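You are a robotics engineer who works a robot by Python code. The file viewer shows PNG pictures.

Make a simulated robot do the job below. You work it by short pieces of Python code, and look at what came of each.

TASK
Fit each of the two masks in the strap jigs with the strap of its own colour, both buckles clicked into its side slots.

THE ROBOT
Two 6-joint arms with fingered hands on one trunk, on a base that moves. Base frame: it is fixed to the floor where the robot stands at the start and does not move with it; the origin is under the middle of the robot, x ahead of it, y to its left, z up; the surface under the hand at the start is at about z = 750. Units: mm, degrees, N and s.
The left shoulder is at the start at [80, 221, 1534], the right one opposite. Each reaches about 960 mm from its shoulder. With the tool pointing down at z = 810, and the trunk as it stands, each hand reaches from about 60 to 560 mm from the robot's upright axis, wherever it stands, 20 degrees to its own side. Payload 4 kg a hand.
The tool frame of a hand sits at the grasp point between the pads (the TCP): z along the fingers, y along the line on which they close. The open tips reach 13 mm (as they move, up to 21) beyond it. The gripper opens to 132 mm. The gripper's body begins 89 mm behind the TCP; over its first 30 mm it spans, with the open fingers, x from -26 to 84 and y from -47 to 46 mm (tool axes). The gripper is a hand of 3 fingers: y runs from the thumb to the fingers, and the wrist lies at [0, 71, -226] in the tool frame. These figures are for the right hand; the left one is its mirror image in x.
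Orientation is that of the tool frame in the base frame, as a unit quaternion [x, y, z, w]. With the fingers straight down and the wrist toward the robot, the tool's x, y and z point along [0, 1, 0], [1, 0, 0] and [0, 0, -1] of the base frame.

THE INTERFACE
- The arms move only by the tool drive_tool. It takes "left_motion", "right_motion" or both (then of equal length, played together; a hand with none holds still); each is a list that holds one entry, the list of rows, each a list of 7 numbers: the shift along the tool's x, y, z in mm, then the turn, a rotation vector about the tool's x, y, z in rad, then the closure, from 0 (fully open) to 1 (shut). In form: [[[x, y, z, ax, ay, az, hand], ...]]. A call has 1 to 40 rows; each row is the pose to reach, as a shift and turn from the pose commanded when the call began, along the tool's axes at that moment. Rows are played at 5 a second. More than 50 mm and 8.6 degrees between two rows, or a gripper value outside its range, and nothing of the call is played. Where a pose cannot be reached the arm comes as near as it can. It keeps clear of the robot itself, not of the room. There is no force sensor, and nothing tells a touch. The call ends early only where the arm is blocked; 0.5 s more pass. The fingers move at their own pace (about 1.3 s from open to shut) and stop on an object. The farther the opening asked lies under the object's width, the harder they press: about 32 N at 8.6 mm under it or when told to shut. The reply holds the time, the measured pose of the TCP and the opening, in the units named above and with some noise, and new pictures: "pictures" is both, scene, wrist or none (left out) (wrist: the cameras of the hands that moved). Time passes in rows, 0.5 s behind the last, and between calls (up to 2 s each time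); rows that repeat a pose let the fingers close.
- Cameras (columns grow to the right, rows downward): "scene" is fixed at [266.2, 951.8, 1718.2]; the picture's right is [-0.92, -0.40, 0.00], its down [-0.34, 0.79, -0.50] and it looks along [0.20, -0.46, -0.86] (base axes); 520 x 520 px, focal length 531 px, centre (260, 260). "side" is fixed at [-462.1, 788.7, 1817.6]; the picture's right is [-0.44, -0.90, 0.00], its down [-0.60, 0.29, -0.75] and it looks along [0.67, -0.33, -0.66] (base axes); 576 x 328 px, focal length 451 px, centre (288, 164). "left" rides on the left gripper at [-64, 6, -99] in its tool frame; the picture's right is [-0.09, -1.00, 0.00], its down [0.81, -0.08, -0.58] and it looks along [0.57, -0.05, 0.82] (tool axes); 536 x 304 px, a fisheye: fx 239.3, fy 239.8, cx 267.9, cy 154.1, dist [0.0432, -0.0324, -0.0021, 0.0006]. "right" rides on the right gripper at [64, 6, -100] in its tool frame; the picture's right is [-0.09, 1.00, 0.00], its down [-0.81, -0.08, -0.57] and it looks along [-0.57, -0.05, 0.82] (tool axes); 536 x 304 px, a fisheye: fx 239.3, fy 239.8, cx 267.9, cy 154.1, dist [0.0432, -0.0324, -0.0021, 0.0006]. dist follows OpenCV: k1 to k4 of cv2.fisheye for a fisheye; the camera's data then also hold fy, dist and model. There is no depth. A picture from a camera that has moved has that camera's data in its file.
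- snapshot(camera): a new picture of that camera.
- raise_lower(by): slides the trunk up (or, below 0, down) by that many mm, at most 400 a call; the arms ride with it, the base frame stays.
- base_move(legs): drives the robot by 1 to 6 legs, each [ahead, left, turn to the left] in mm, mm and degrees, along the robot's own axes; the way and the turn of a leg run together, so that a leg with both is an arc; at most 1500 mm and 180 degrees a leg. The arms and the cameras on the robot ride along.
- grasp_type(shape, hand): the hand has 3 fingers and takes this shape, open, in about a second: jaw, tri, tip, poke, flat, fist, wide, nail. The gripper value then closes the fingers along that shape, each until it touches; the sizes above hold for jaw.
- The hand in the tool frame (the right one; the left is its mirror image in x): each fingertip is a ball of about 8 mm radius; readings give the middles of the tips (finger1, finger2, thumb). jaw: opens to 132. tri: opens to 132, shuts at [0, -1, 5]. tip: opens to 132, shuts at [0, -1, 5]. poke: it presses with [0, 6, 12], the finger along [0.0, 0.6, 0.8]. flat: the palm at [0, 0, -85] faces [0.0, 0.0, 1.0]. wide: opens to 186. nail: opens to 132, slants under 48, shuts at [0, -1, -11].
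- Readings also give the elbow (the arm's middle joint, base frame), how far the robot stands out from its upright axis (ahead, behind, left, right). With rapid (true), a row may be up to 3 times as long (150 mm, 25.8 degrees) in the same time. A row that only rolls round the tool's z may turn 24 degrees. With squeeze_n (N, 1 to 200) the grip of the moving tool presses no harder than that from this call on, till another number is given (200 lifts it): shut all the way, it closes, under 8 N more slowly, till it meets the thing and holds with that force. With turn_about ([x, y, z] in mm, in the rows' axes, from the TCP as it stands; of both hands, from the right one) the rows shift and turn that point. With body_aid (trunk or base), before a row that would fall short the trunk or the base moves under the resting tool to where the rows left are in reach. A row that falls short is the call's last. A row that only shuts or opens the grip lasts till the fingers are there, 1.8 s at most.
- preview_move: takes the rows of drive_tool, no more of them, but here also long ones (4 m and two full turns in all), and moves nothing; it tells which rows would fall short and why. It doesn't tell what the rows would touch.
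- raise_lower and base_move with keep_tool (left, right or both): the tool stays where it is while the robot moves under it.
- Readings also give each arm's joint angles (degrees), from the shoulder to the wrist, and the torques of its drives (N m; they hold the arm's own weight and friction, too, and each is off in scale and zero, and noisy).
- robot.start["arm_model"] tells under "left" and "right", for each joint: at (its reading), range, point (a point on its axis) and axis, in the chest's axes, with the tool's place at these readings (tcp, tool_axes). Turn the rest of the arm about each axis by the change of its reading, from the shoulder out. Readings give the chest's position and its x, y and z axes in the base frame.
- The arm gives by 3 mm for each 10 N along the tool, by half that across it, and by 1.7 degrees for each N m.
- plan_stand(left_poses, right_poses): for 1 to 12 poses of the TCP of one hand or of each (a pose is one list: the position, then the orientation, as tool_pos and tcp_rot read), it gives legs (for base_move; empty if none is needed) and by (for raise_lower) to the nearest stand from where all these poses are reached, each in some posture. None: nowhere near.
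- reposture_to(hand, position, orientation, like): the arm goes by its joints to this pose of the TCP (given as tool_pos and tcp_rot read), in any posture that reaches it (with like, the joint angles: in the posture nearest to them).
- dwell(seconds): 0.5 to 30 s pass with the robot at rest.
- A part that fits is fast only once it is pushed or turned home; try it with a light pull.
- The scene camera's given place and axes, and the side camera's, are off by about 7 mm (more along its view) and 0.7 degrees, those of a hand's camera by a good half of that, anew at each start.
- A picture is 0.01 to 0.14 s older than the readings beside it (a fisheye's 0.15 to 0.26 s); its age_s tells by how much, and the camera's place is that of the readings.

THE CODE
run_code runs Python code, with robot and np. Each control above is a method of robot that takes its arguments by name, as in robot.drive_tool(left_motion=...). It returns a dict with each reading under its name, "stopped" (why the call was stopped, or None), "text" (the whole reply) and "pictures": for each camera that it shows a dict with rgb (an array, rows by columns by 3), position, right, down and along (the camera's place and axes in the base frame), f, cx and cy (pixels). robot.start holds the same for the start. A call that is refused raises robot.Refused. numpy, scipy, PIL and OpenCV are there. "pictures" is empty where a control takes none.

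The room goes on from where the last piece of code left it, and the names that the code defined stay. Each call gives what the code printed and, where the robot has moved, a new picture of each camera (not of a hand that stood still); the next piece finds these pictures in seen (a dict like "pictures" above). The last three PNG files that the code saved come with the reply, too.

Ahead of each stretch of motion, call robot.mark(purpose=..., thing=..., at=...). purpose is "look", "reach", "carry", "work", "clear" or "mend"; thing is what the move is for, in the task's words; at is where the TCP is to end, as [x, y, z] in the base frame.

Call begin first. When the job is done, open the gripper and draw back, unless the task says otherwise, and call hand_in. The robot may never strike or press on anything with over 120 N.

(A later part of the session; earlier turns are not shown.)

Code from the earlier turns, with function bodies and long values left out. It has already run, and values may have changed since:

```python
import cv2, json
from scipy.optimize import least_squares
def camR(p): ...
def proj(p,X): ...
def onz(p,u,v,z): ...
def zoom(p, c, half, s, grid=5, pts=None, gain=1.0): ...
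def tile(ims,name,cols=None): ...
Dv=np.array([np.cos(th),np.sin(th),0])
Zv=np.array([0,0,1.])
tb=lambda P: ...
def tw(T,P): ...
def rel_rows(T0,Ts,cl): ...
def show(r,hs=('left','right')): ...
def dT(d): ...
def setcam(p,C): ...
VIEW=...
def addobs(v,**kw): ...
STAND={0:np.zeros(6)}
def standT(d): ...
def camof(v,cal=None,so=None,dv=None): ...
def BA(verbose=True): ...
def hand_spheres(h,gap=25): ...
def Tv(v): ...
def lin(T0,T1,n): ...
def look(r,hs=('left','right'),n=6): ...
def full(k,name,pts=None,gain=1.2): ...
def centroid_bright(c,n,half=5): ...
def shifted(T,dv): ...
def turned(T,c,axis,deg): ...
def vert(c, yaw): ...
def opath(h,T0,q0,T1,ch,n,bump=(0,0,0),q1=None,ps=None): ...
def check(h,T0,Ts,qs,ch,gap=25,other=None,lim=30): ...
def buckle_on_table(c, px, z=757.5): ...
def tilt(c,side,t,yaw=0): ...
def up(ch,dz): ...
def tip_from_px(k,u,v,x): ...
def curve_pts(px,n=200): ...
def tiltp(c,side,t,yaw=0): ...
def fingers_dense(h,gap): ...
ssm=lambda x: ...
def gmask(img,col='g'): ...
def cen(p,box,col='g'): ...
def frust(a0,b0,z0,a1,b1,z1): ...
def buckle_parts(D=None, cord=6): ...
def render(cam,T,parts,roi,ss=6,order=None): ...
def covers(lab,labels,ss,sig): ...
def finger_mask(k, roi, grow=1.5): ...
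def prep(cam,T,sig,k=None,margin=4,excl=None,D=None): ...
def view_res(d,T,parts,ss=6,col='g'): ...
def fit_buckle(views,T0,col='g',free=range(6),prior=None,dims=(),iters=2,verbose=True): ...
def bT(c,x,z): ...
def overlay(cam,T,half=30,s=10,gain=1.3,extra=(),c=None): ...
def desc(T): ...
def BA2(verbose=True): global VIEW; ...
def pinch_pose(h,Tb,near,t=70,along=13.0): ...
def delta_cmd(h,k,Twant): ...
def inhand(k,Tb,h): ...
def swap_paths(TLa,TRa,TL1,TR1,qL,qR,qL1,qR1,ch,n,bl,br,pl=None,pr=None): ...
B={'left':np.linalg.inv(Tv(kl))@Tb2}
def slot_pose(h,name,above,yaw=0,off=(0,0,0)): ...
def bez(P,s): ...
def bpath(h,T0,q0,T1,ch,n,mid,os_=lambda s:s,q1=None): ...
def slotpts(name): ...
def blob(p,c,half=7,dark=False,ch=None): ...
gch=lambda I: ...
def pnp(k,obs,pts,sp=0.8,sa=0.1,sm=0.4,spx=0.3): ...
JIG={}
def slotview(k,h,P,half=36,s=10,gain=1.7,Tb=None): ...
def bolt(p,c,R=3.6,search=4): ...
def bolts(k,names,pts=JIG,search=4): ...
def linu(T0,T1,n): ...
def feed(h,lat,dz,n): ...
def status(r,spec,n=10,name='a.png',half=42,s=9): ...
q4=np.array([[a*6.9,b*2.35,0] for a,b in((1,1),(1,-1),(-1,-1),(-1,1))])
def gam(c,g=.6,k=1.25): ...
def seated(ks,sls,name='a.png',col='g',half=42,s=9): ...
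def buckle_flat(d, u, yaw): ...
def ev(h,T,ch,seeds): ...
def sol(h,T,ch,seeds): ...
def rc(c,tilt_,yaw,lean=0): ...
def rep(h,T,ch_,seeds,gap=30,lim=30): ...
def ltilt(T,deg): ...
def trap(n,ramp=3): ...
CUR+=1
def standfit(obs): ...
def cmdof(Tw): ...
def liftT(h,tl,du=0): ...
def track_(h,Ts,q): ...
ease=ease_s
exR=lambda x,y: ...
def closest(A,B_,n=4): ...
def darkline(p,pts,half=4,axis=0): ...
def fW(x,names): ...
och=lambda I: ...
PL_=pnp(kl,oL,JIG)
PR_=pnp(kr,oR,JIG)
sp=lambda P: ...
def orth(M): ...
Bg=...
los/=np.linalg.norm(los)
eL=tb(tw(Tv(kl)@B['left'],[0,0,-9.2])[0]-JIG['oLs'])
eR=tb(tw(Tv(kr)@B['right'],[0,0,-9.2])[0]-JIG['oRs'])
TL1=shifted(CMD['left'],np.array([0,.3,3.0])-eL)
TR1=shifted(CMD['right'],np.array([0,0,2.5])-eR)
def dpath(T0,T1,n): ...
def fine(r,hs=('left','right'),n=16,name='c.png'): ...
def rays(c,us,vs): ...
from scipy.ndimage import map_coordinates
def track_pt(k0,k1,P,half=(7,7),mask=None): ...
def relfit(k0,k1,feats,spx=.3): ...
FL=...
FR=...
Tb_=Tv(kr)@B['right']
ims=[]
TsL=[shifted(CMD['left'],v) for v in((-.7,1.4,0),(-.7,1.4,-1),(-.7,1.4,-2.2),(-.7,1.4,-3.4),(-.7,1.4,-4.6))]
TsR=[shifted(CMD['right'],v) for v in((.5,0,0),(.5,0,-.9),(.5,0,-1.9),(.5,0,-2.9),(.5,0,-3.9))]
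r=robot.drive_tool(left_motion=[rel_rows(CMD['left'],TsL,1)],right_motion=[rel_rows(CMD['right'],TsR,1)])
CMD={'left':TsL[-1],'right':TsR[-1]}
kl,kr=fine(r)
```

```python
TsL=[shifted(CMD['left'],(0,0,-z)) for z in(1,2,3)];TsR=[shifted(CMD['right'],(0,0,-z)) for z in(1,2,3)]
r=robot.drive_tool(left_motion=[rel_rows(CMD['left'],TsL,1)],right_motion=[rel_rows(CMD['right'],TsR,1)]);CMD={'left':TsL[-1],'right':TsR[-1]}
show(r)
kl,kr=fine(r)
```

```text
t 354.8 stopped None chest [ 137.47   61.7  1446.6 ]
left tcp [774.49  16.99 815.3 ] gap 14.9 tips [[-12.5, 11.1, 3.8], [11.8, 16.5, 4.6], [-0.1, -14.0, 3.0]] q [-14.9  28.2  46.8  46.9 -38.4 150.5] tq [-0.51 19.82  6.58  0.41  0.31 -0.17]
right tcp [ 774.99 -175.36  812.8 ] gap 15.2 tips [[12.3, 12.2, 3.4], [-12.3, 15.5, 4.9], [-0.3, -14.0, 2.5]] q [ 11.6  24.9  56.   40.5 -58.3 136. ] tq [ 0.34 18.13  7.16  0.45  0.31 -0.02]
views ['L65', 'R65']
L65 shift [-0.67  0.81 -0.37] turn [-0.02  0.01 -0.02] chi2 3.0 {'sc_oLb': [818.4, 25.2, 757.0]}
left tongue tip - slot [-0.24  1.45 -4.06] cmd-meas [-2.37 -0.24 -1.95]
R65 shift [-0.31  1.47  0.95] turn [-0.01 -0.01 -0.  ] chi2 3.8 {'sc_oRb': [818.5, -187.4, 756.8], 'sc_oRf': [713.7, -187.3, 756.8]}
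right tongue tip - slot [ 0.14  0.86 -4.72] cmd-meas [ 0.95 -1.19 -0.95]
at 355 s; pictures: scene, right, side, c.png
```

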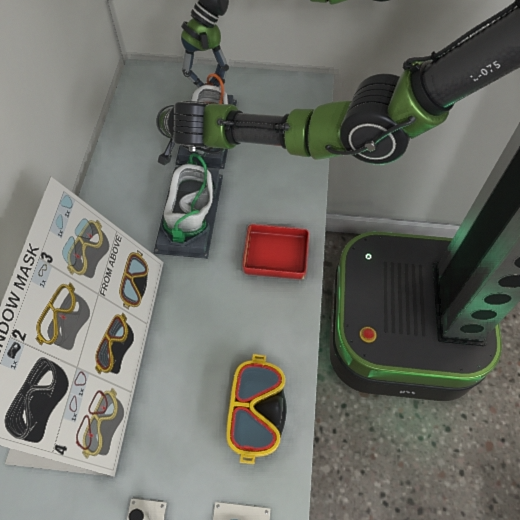

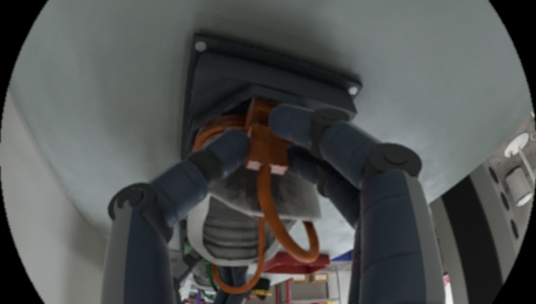

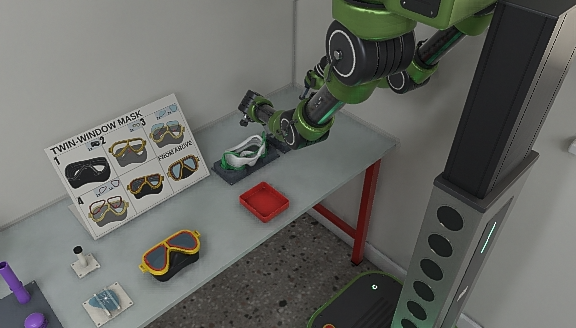

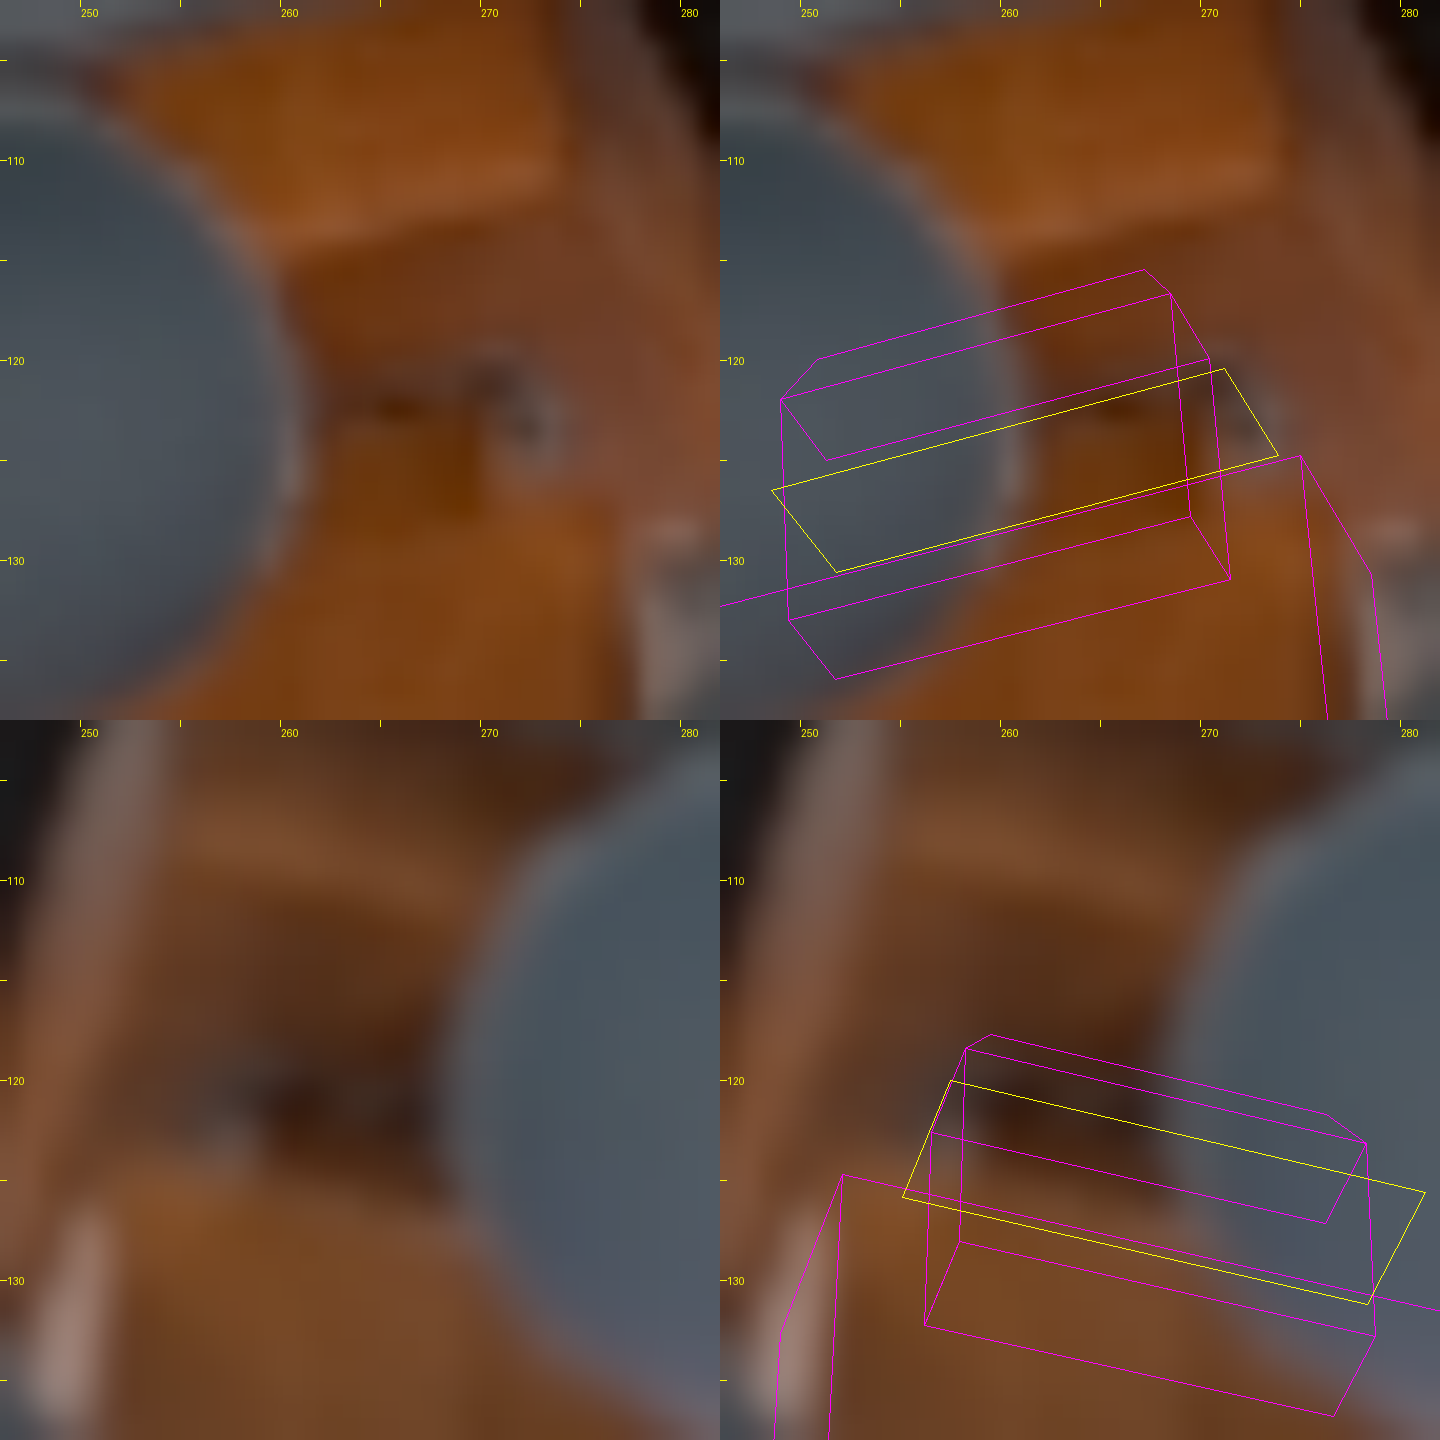

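```python
TsL=[shifted(CMD['left'],(0,-.3*min(1,z/3),-z)) for z in(0,1,3,5.5,8,10.5,12.4,12.4)];TsR=[shifted(CMD['right'],(0,0,-z)) for z in(0,1,3,5.5,8,10.5,12.6,12.6)]
robot.mark(purpose='work',thing='orange strap buckles pressed home',at=[float(x) for x in TsL[-1][:3,3]])
r=robot.drive_tool(left_motion=[rel_rows(CMD['left'],TsL,1)],right_motion=[rel_rows(CMD['right'],TsR,1)],squeeze_n=14);CMD={'left':TsL[-1],'right':TsR[-1]}
show(r)
kl,kr=fine(r,n=10);kP=(kl,kr)
seated((kl,kr),('oL','oR'),col='o')
```

```text
t 356.6 stopped None chest [ 135.98   60.9  1444.9 ]
left tcp [774.59  14.24 807.2 ] gap 12.2 tips [[-11.4, 3.2, 0.5], [11.8, 16.5, 4.6], [0.1, -13.4, 2.5]] q [-15.   29.6  43.   49.6 -36.6 147.6] tq [ 2.09 11.83  1.96 -1.82  0.26 -1.02]
right tcp [ 775.1  -176.03  807.2 ] gap 14.4 tips [[12.2, 5.5, 1.7], [-11.2, 17.4, 4.6], [0.1, -13.0, 2.2]] q [ 11.6  25.7  53.5  41.4 -57.1 134.7] tq [ 1.51 11.44  2.77 -1.43  0.69 -0.78]
views ['L66', 'R66']
L66 shift [-0.4   0.96 -0.48] turn [-0.01  0.   -0.02] chi2 2.2 {'sc_oLb': [818.4, 25.2, 757.0]}
left tongue tip - slot [  0.16  -0.87 -11.99] cmd-meas [-2.66  1.61 -6.38]
R66 shift [ 0.01  0.82 -0.07] turn [ 0.   -0.   -0.01] chi2 0.4 {'sc_oRb': [818.5, -187.4, 756.8], 'sc_oRf': [713.7, -187.3, 756.8]}
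right tongue tip - slot [  0.66   0.8  -11.28] cmd-meas [ 0.53 -1.   -6.97]
L66 height over seat [-0.37  0.   -0.76]
R66 height over seat [-0.16 -0.    0.53]
at 357 s; pictures: scene, right, left, side, c.png, a.png
```

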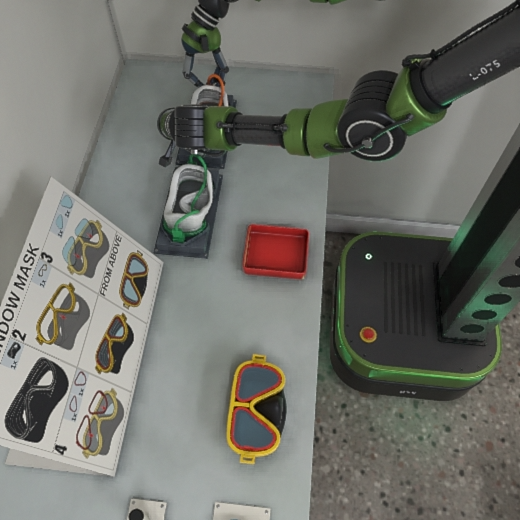

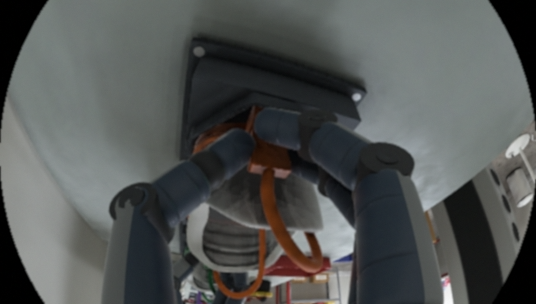

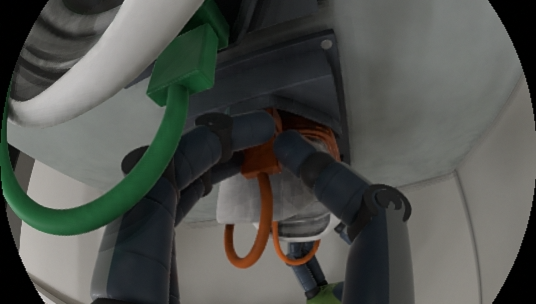

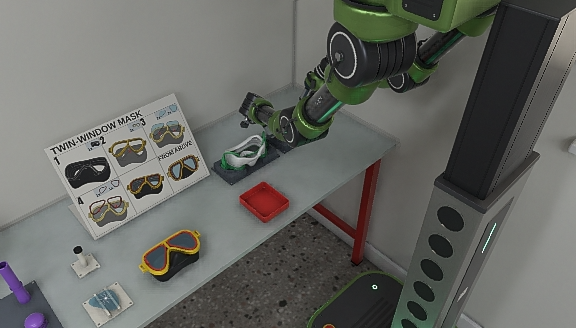

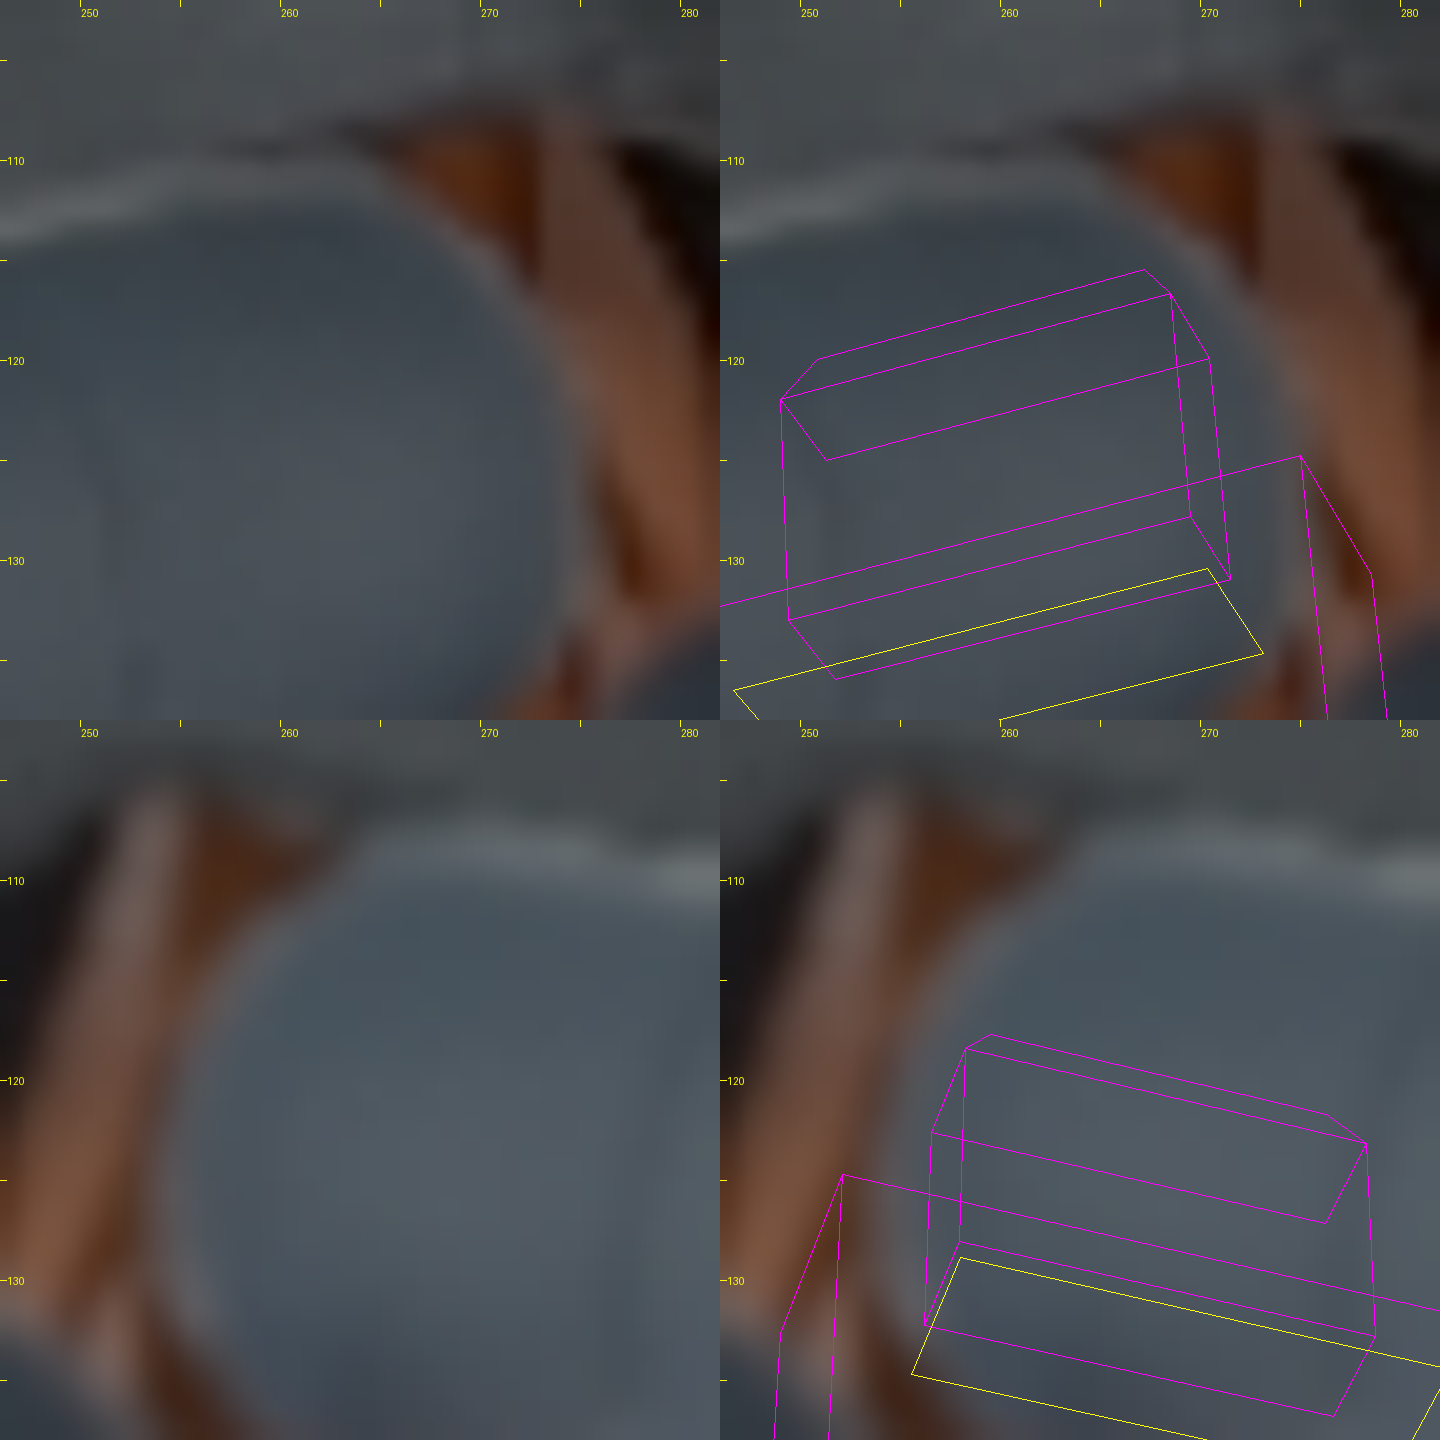

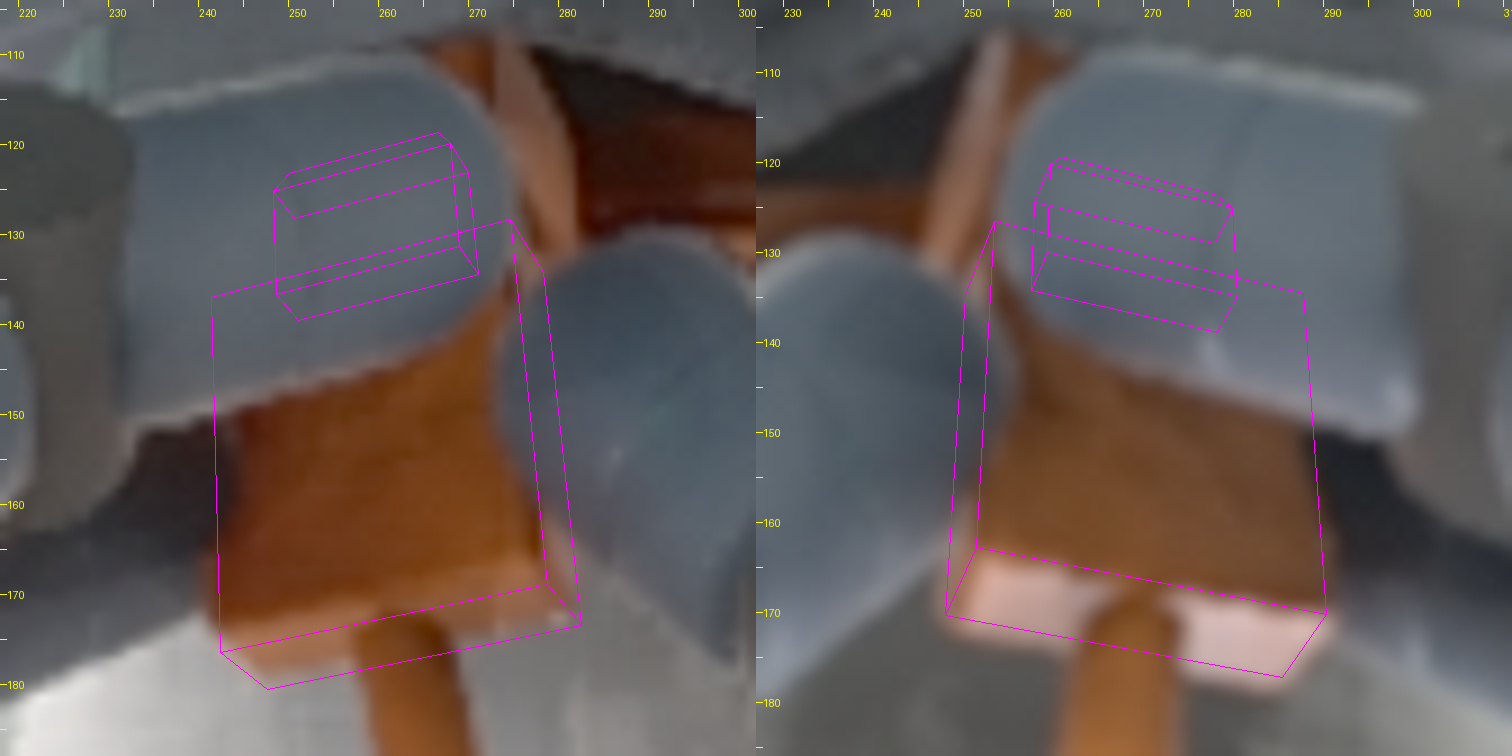

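```python
TsL=[shifted(CMD['left'],(0,0,z)) for z in(3.5,7,9.5,11.3)];TsR=[shifted(CMD['right'],(0,0,z)) for z in(3.5,7,9.7,11.8)]
robot.mark(purpose='work',thing='light pull on the orange strap buckles',at=[float(x) for x in TsL[-1][:3,3]])
r=robot.drive_tool(left_motion=[rel_rows(CMD['left'],TsL,1)],right_motion=[rel_rows(CMD['right'],TsR,1)]);CMD={'left':TsL[-1],'right':TsR[-1]}
show(r)
kl,kr=fine(r,n=10,name='x.png')
ims=[]
for a,b in((kP[0],kl),(kP[1],kr)):
    for k in(a,b):ims.append(zoom(gam(camof(k)),(265,170),(100,85),4,grid=10))
tile(ims,'a.png',2)
def shift2(k0,k1,c,half):
    a,b=[cv2.getRectSubPix(np.asarray(VIEW[k]['p']['rgb'],np.float32).mean(2),(2*half[0],2*half[1]),c) for k in(k0,k1)]
    _,M=cv2.findTransformECC(a,b,np.eye(2,3,dtype=np.float32),cv2.MOTION_TRANSLATION);return M[:,2].round(2)
for nm,(a,b),sk,bu,jg in(('left',(kP[0],kl),(222,218),(252,172),(326,45)),('right',(kP[1],kr),(316,224),(282,174),(199,52))):
    print(nm,'skirt',shift2(a,b,sk,(10,10)),'buckle',shift2(a,b,bu,(9,7)),'jig',shift2(a,b,jg,(10,10)))
```

```text
t 358.0 stopped None chest [ 140.07   60.6  1443.6 ]
left tcp [772.86  15.08 811.7 ] gap 11.9 tips [[-11.4, 3.2, 0.5], [11.8, 16.5, 4.6], [0.1, -13.4, 2.5]] q [-15.2  28.   47.1  46.5 -38.2 151. ] tq [ 1.21 19.55  6.77  0.05  0.17 -0.22]
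right tcp [ 773.8  -175.84  811.5 ] gap 13.3 tips [[12.2, 5.5, 1.7], [-11.2, 17.4, 4.6], [-0.1, -12.5, 2.9]] q [ 11.5  24.6  56.6  40.4 -58.4 136.2] tq [ 1.15 17.66  8.27 -0.08  0.52 -0.11]
views ['L67', 'R67']
L67 shift [-0.09  0.46 -0.04] turn [-0.01  0.01 -0.  ] chi2 0.8 {'sc_oLb': [818.4, 25.2, 756.9]}
left tongue tip - slot [-1.4  -0.59 -7.66] cmd-meas [-1.22  1.49  0.56]
R67 shift [0.37 1.   0.01] turn [ 0.01  0.   -0.05] chi2 1.5 {'sc_oRb': [818.5, -187.4, 756.8], 'sc_oRf': [713.7, -187.3, 756.9]}
right tongue tip - slot [-0.73  1.07 -7.45] cmd-meas [ 1.81 -1.36  1.  ]
left skirt [ 0.54 -3.14] buckle [ 0.19 -1.67] jig [ 1.19 -4.98]
right skirt [-0.14 -3.63] buckle [-0.08 -2.81] jig [-0.79 -3.88]
at 358 s; pictures: scene, right, left, side, x.png, a.png
```

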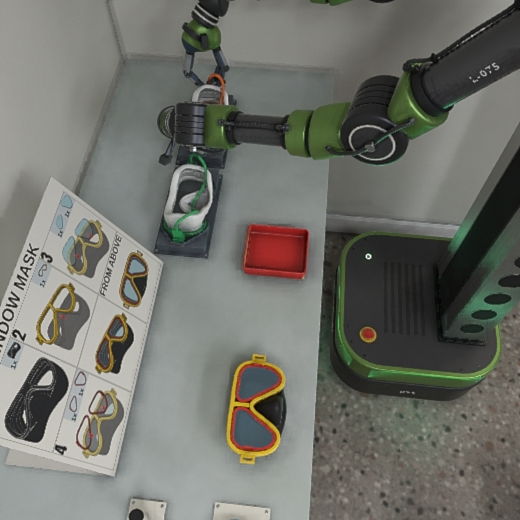

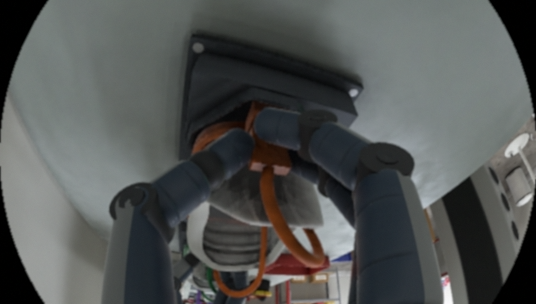

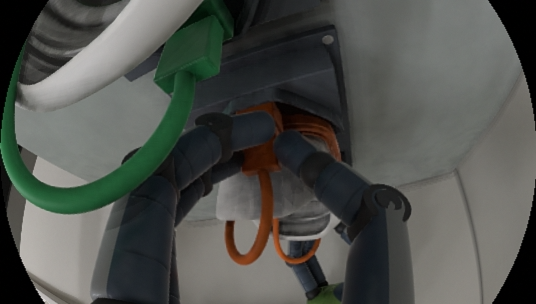

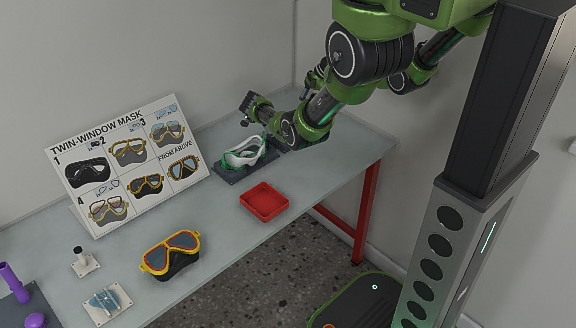

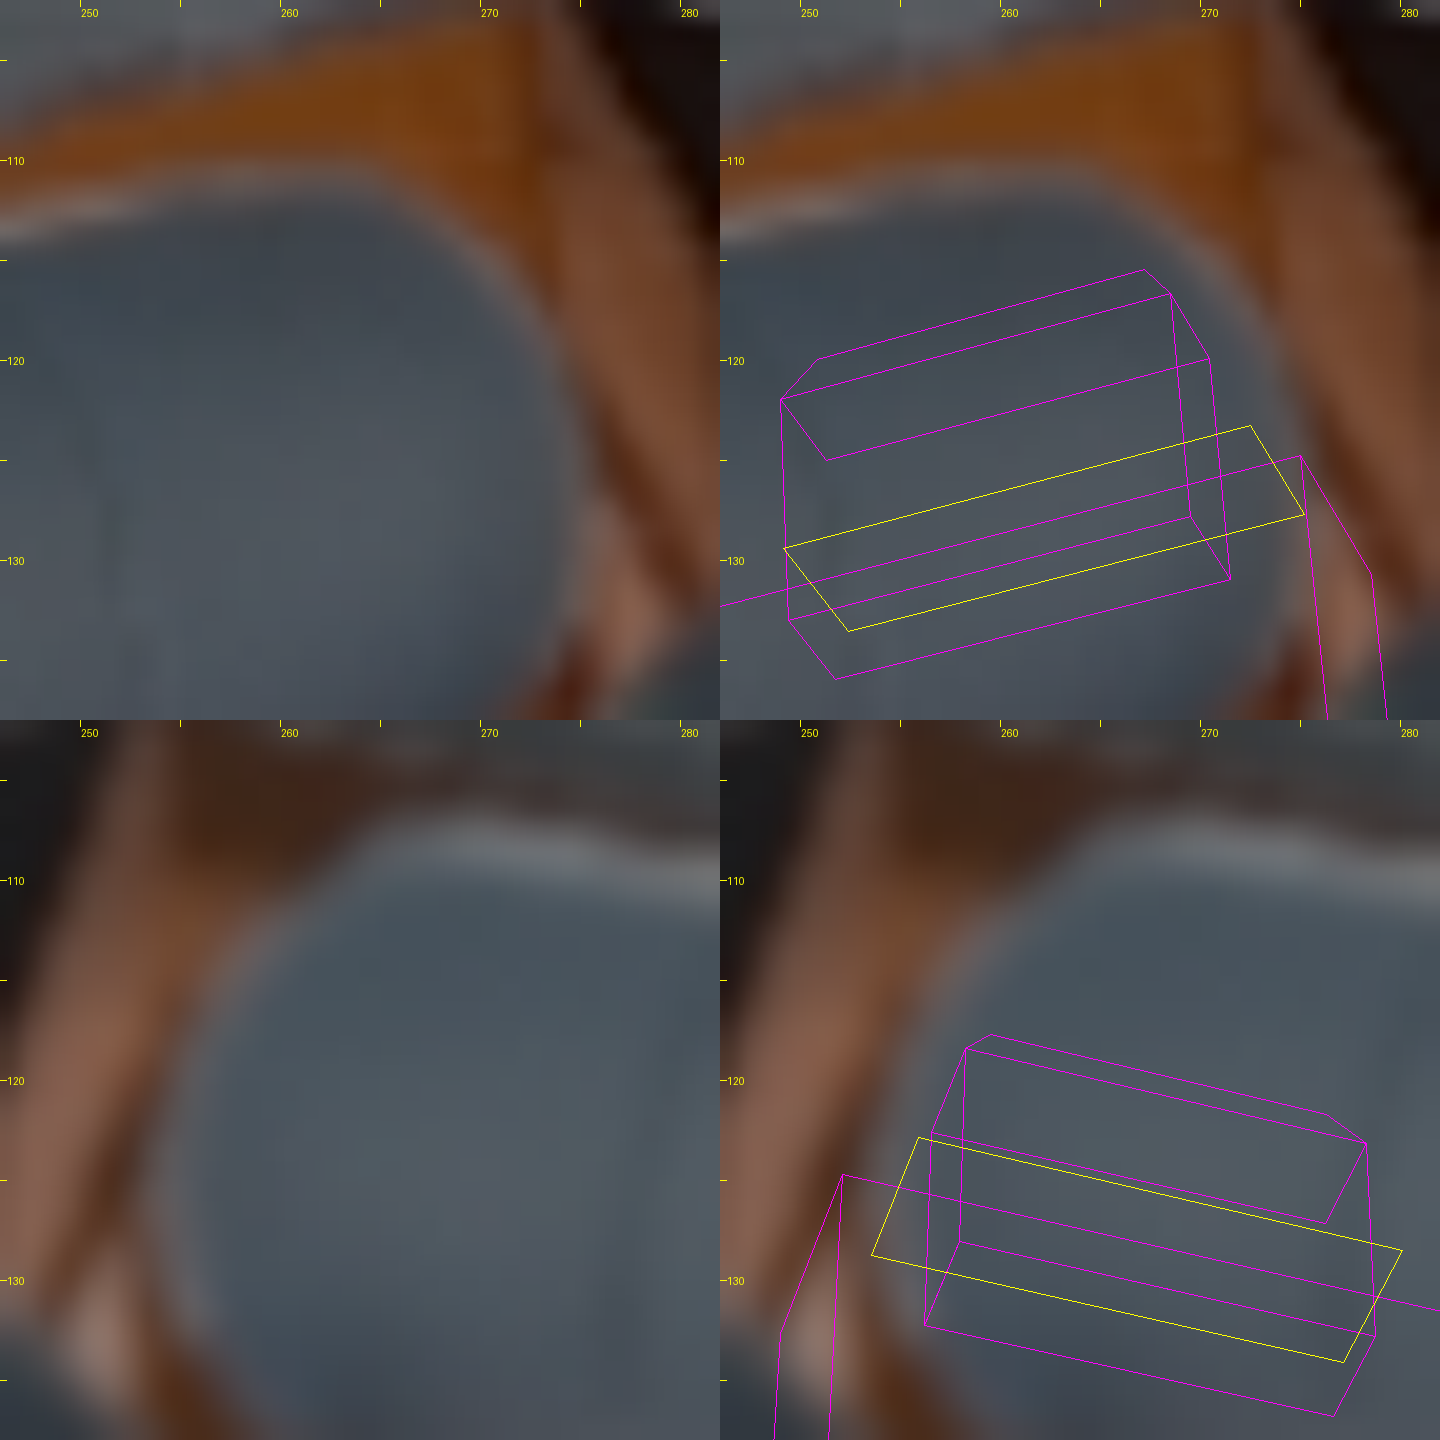

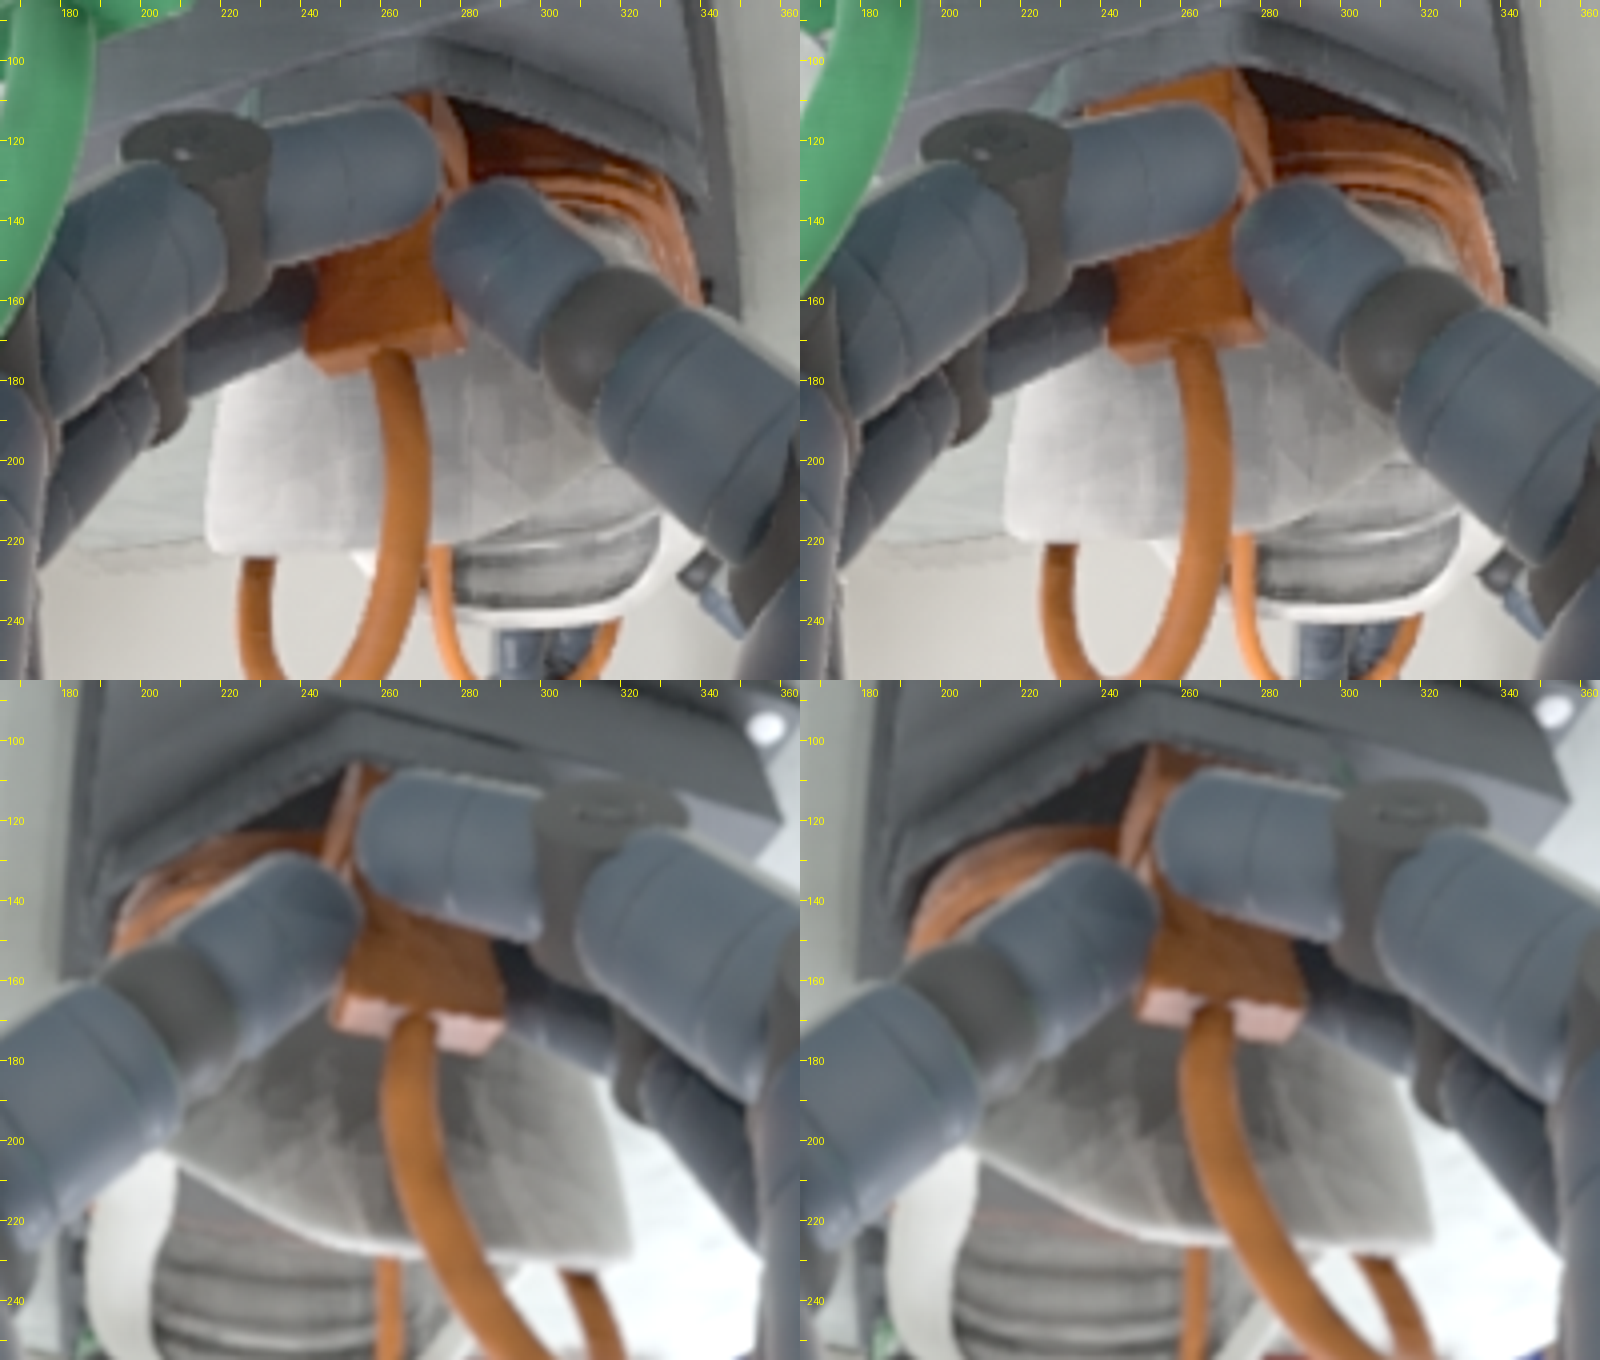

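```python
print(tb(CMD['left'][:3,3]) if callable(tb) else None)
robot.mark(purpose="work", thing="orange strap's buckles in the orange mask", at=[float(v) for v in shifted(CMD['left'],(0,0,-4.5))[:3,3]])
zs=(3,6.5,9.5,11.5,11.5,8,4.5)
TsL=[shifted(CMD['left'],(0,0,-z)) for z in zs]
TsR=[shifted(CMD['right'],(0,0,-z)) for z in zs]
r=robot.drive_tool(left_motion=[rel_rows(CMD['left'],TsL,1)],right_motion=[rel_rows(CMD['right'],TsR,1)],pictures="both")
CMD['left']=TsL[-1]; CMD['right']=TsR[-1]
show(r)
print(r['text'])
```

```text
[770.94  16.31 811.33]
t 360.0 stopped None chest [ 138.96   61.77 1445.7 ]
left tcp [774.03  15.14 807.6 ] gap 12.0 tips [[-11.4, 3.2, 0.5], [11.8, 16.5, 4.6], [0.1, -13.4, 2.5]] q [-15.1  28.7  45.2  47.9 -37.6 149.5] tq [ 0.74 18.24  6.94 -0.58  0.55 -0.47]
right tcp [ 774.42 -175.51  808.7 ] gap 14.0 tips [[12.2, 5.5, 1.7], [-11.2, 17.4, 4.6], [-0.1, -12.5, 2.9]] q [ 11.6  25.2  54.9  40.8 -57.8 135.5] tq [ 1.49 17.44  7.71 -0.34  0.61 -0.28]
time_s: 360.0
left_tool_pos: [736.2, 239.5, 807.6]
left_tcp_rot: [-0.631, 0.739, -0.19, -0.136]
left_finger_gap: 12.0
left_shape: tip
left_fingertips: [[-11.4, 3.2, 0.5], [11.8, 16.5, 4.6], [0.1, -13.4, 2.5]]
left_joint angles: [-15.1, 28.7, 0.0, 45.2, 47.9, -37.6, 149.5]
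left_joint torques: [0.74, 18.24, 2.08, 6.94, -0.58, 0.55, -0.47]
left_elbow: [334.3, 342.0, 1133.0]
right_tool_pos: [792.0, 57.2, 808.7]
right_tcp_rot: [0.898, -0.415, -0.126, -0.068]
right_finger_gap: 14.0
right_shape: tip
right_fingertips: [[12.2, 5.5, 1.7], [-11.2, 17.4, 4.6], [-0.1, -12.5, 2.9]]
right_joint angles: [11.6, 25.2, 0.0, 54.9, 40.8, -57.8, 135.5]
right_joint torques: [1.49, 17.44, 0.94, 7.71, -0.34, 0.61, -0.28]
right_elbow: [446.3, -73.7, 1124.2]
left joints allow a turn about the tool's z of: [30.0, -10.0]
right joints allow a turn about the tool's z of: [20.0, -40.0]
trunk travel left (down, up): [-697.0, 143.0]
robot x, y, heading: [110.5, 96.2, 17.0]
stands out: [702.0, 290.0, 308.0, 393.0]
chest position: [115.0, 99.5, 1445.7]
chest axes: [[0.9564, 0.292, -0.0025], [-0.292, 0.9564, 0.0006], [0.0026, 0.0001, 1.0]]
at 360 s; pictures: scene, right, left, side
```

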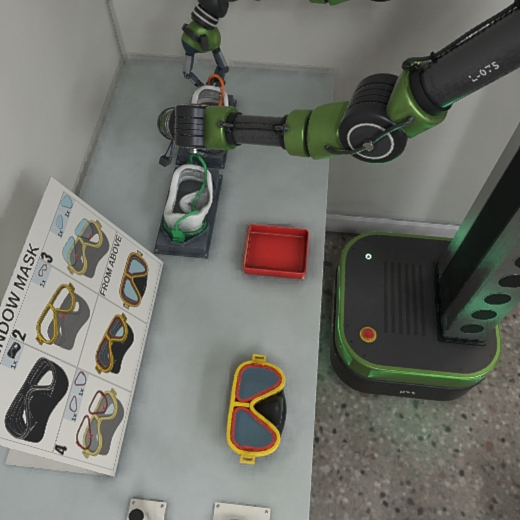

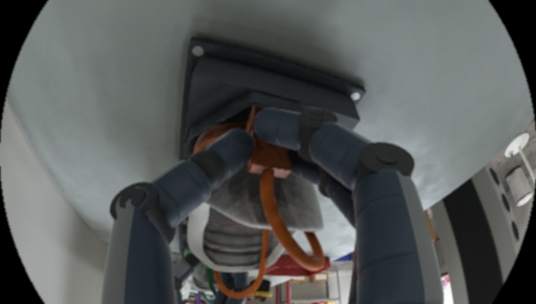

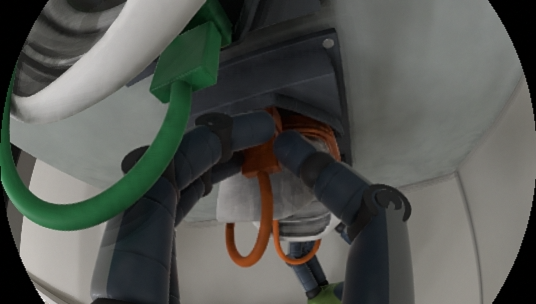

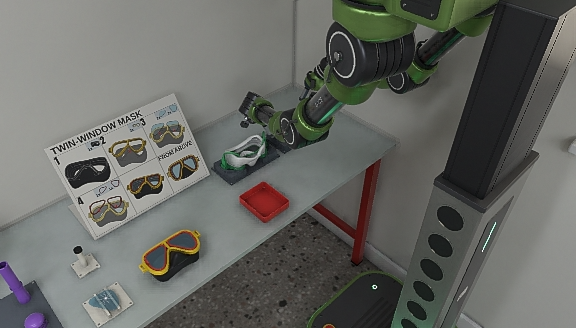

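```python
import inspect
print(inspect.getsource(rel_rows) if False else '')
ups=(0,0,4,11,20,31)
cl=(.80,.74,.72,.72,.72,.72)
TsL=[shifted(CMD['left'],(0,0,z)) for z in ups]
TsR=[shifted(CMD['right'],(0,0,z)) for z in ups]
rl=rel_rows(CMD['left'],TsL,1); rr=rel_rows(CMD['right'],TsR,1)
for a,b,c in zip(rl,rr,cl): a[6]=c; b[6]=c
print(np.round(rl,2)); 
robot.mark(purpose="clear", thing="orange strap's buckles", at=[float(v) for v in TsL[-1][:3,3]])
r=robot.drive_tool(left_motion=[rl],right_motion=[rr],pictures="both")
CMD['left']=TsL[-1]; CMD['right']=TsR[-1]
show(r)
```

```text
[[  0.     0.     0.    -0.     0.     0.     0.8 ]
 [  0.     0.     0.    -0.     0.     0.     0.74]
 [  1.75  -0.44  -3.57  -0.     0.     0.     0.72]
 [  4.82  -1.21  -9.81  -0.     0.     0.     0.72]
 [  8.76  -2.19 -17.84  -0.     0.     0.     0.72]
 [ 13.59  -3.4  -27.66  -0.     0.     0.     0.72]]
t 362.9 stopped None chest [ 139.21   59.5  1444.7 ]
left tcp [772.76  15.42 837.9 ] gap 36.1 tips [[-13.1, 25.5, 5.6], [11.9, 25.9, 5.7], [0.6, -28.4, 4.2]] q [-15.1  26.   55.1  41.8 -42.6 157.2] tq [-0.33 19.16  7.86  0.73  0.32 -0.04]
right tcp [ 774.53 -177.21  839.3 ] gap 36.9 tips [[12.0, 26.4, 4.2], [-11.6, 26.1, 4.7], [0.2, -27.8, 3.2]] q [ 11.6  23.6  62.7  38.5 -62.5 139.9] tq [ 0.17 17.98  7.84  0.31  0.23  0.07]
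at 363 s; pictures: scene, right, left, side
```

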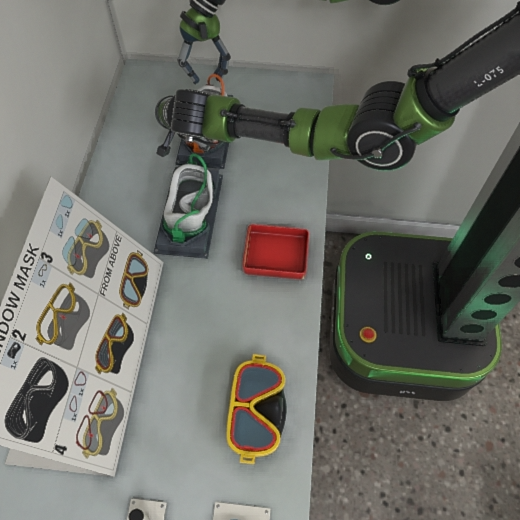

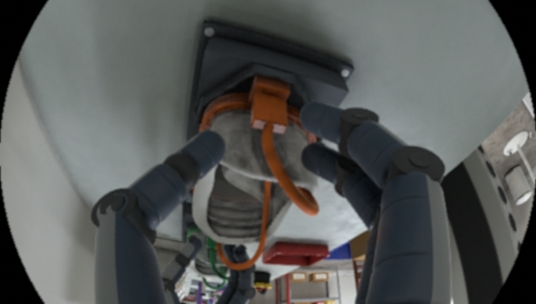

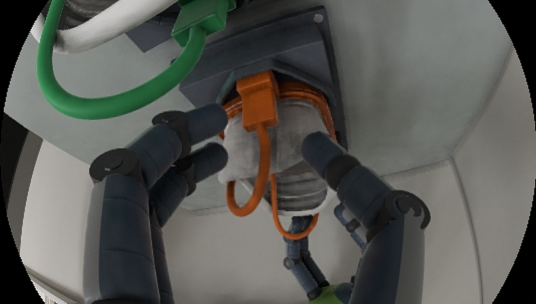

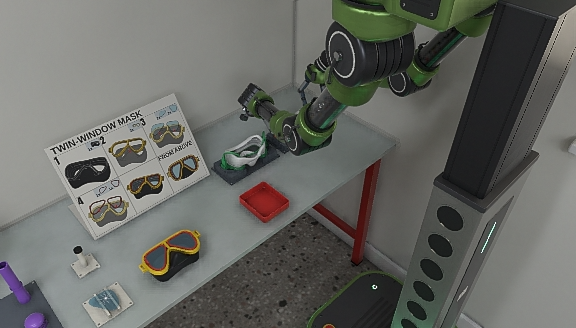

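```python
print(JIG.keys())
ks=look(r,['left','right'],6)
print(ks)
```

```text
dict_keys(['sc_gLf', 'sc_gLb', 'gLs', 'sc_gRf', 'sc_gRb', 'gRs', 'sc_oLf', 'sc_oLb', 'oLs', 'sc_oRf', 'sc_oRb', 'oRs'])
views ['L68', 'R68']
['L68', 'R68']
at 363 s; pictures: none, as the robot has not moved
```

```python
oL=bolts('L68',['sc_oLb']); oR=bolts('R68',['sc_oRb','sc_oRf'])
print(oL,oR)
try:
    print(pnp('L68',oL,JIG,sm=.15)); print(pnp('R68',oR,JIG,sm=.15))
except Exception as e: print('ERR',e)
try:
    seated(['L68','R68'],['oLs','oRs'],name='a.png',col='o')
except Exception as e:
    import traceback; traceback.print_exc()
```

```text
{'sc_oLb': (318.51, 18.06)} {'sc_oRb': (208.98, 31.85), 'sc_oRf': (345.3, 73.46)}
L68 shift [-0.31  1.51 -0.74] turn [-0.02 -0.01 -0.03] chi2 3.8 {'sc_oLb': [818.4, 25.2, 757.0]}
{'sc_oLb': array([775.71, 262.02, 756.97])}
R68 shift [ 0.38  2.12 -0.23] turn [ 0.03 -0.02 -0.04] chi2 5.5 {'sc_oRb': [818.5, -187.4, 756.8], 'sc_oRf': [713.6, -187.3, 756.9]}
{'sc_oRb': array([837.68,  58.63, 756.83]), 'sc_oRf': array([737.27,  28.22, 756.86])}
Traceback (most recent call last):
  File "code158", line 8, in <module>
    seated(['L68','R68'],['oLs','oRs'],name='a.png',col='o')
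    ~~~~~~^^^^^^^^^^^^^^^^^^^^^^^^^^^^^^^^^^^^^^^^^^^^^^^^^^
  File "code103", line 4, in seated
    Ts_=bT(JIG[sl+'s'],Dv,Zv);ims.append(overlay(gam(camof(k)),Ts_,half,s,1))
           ~~~^^^^^^^^
KeyError: 'oLss'
at 363 s; pictures: none, as the robot has not moved
```

```python
seated(['L68','R68'],['oL','oR'],name='a.png',col='o')
```

```text
L68 height over seat [-1.4  -0.   -0.18]
R68 height over seat [-0.5  -0.    0.73]
at 363 s; pictures: a.png
```

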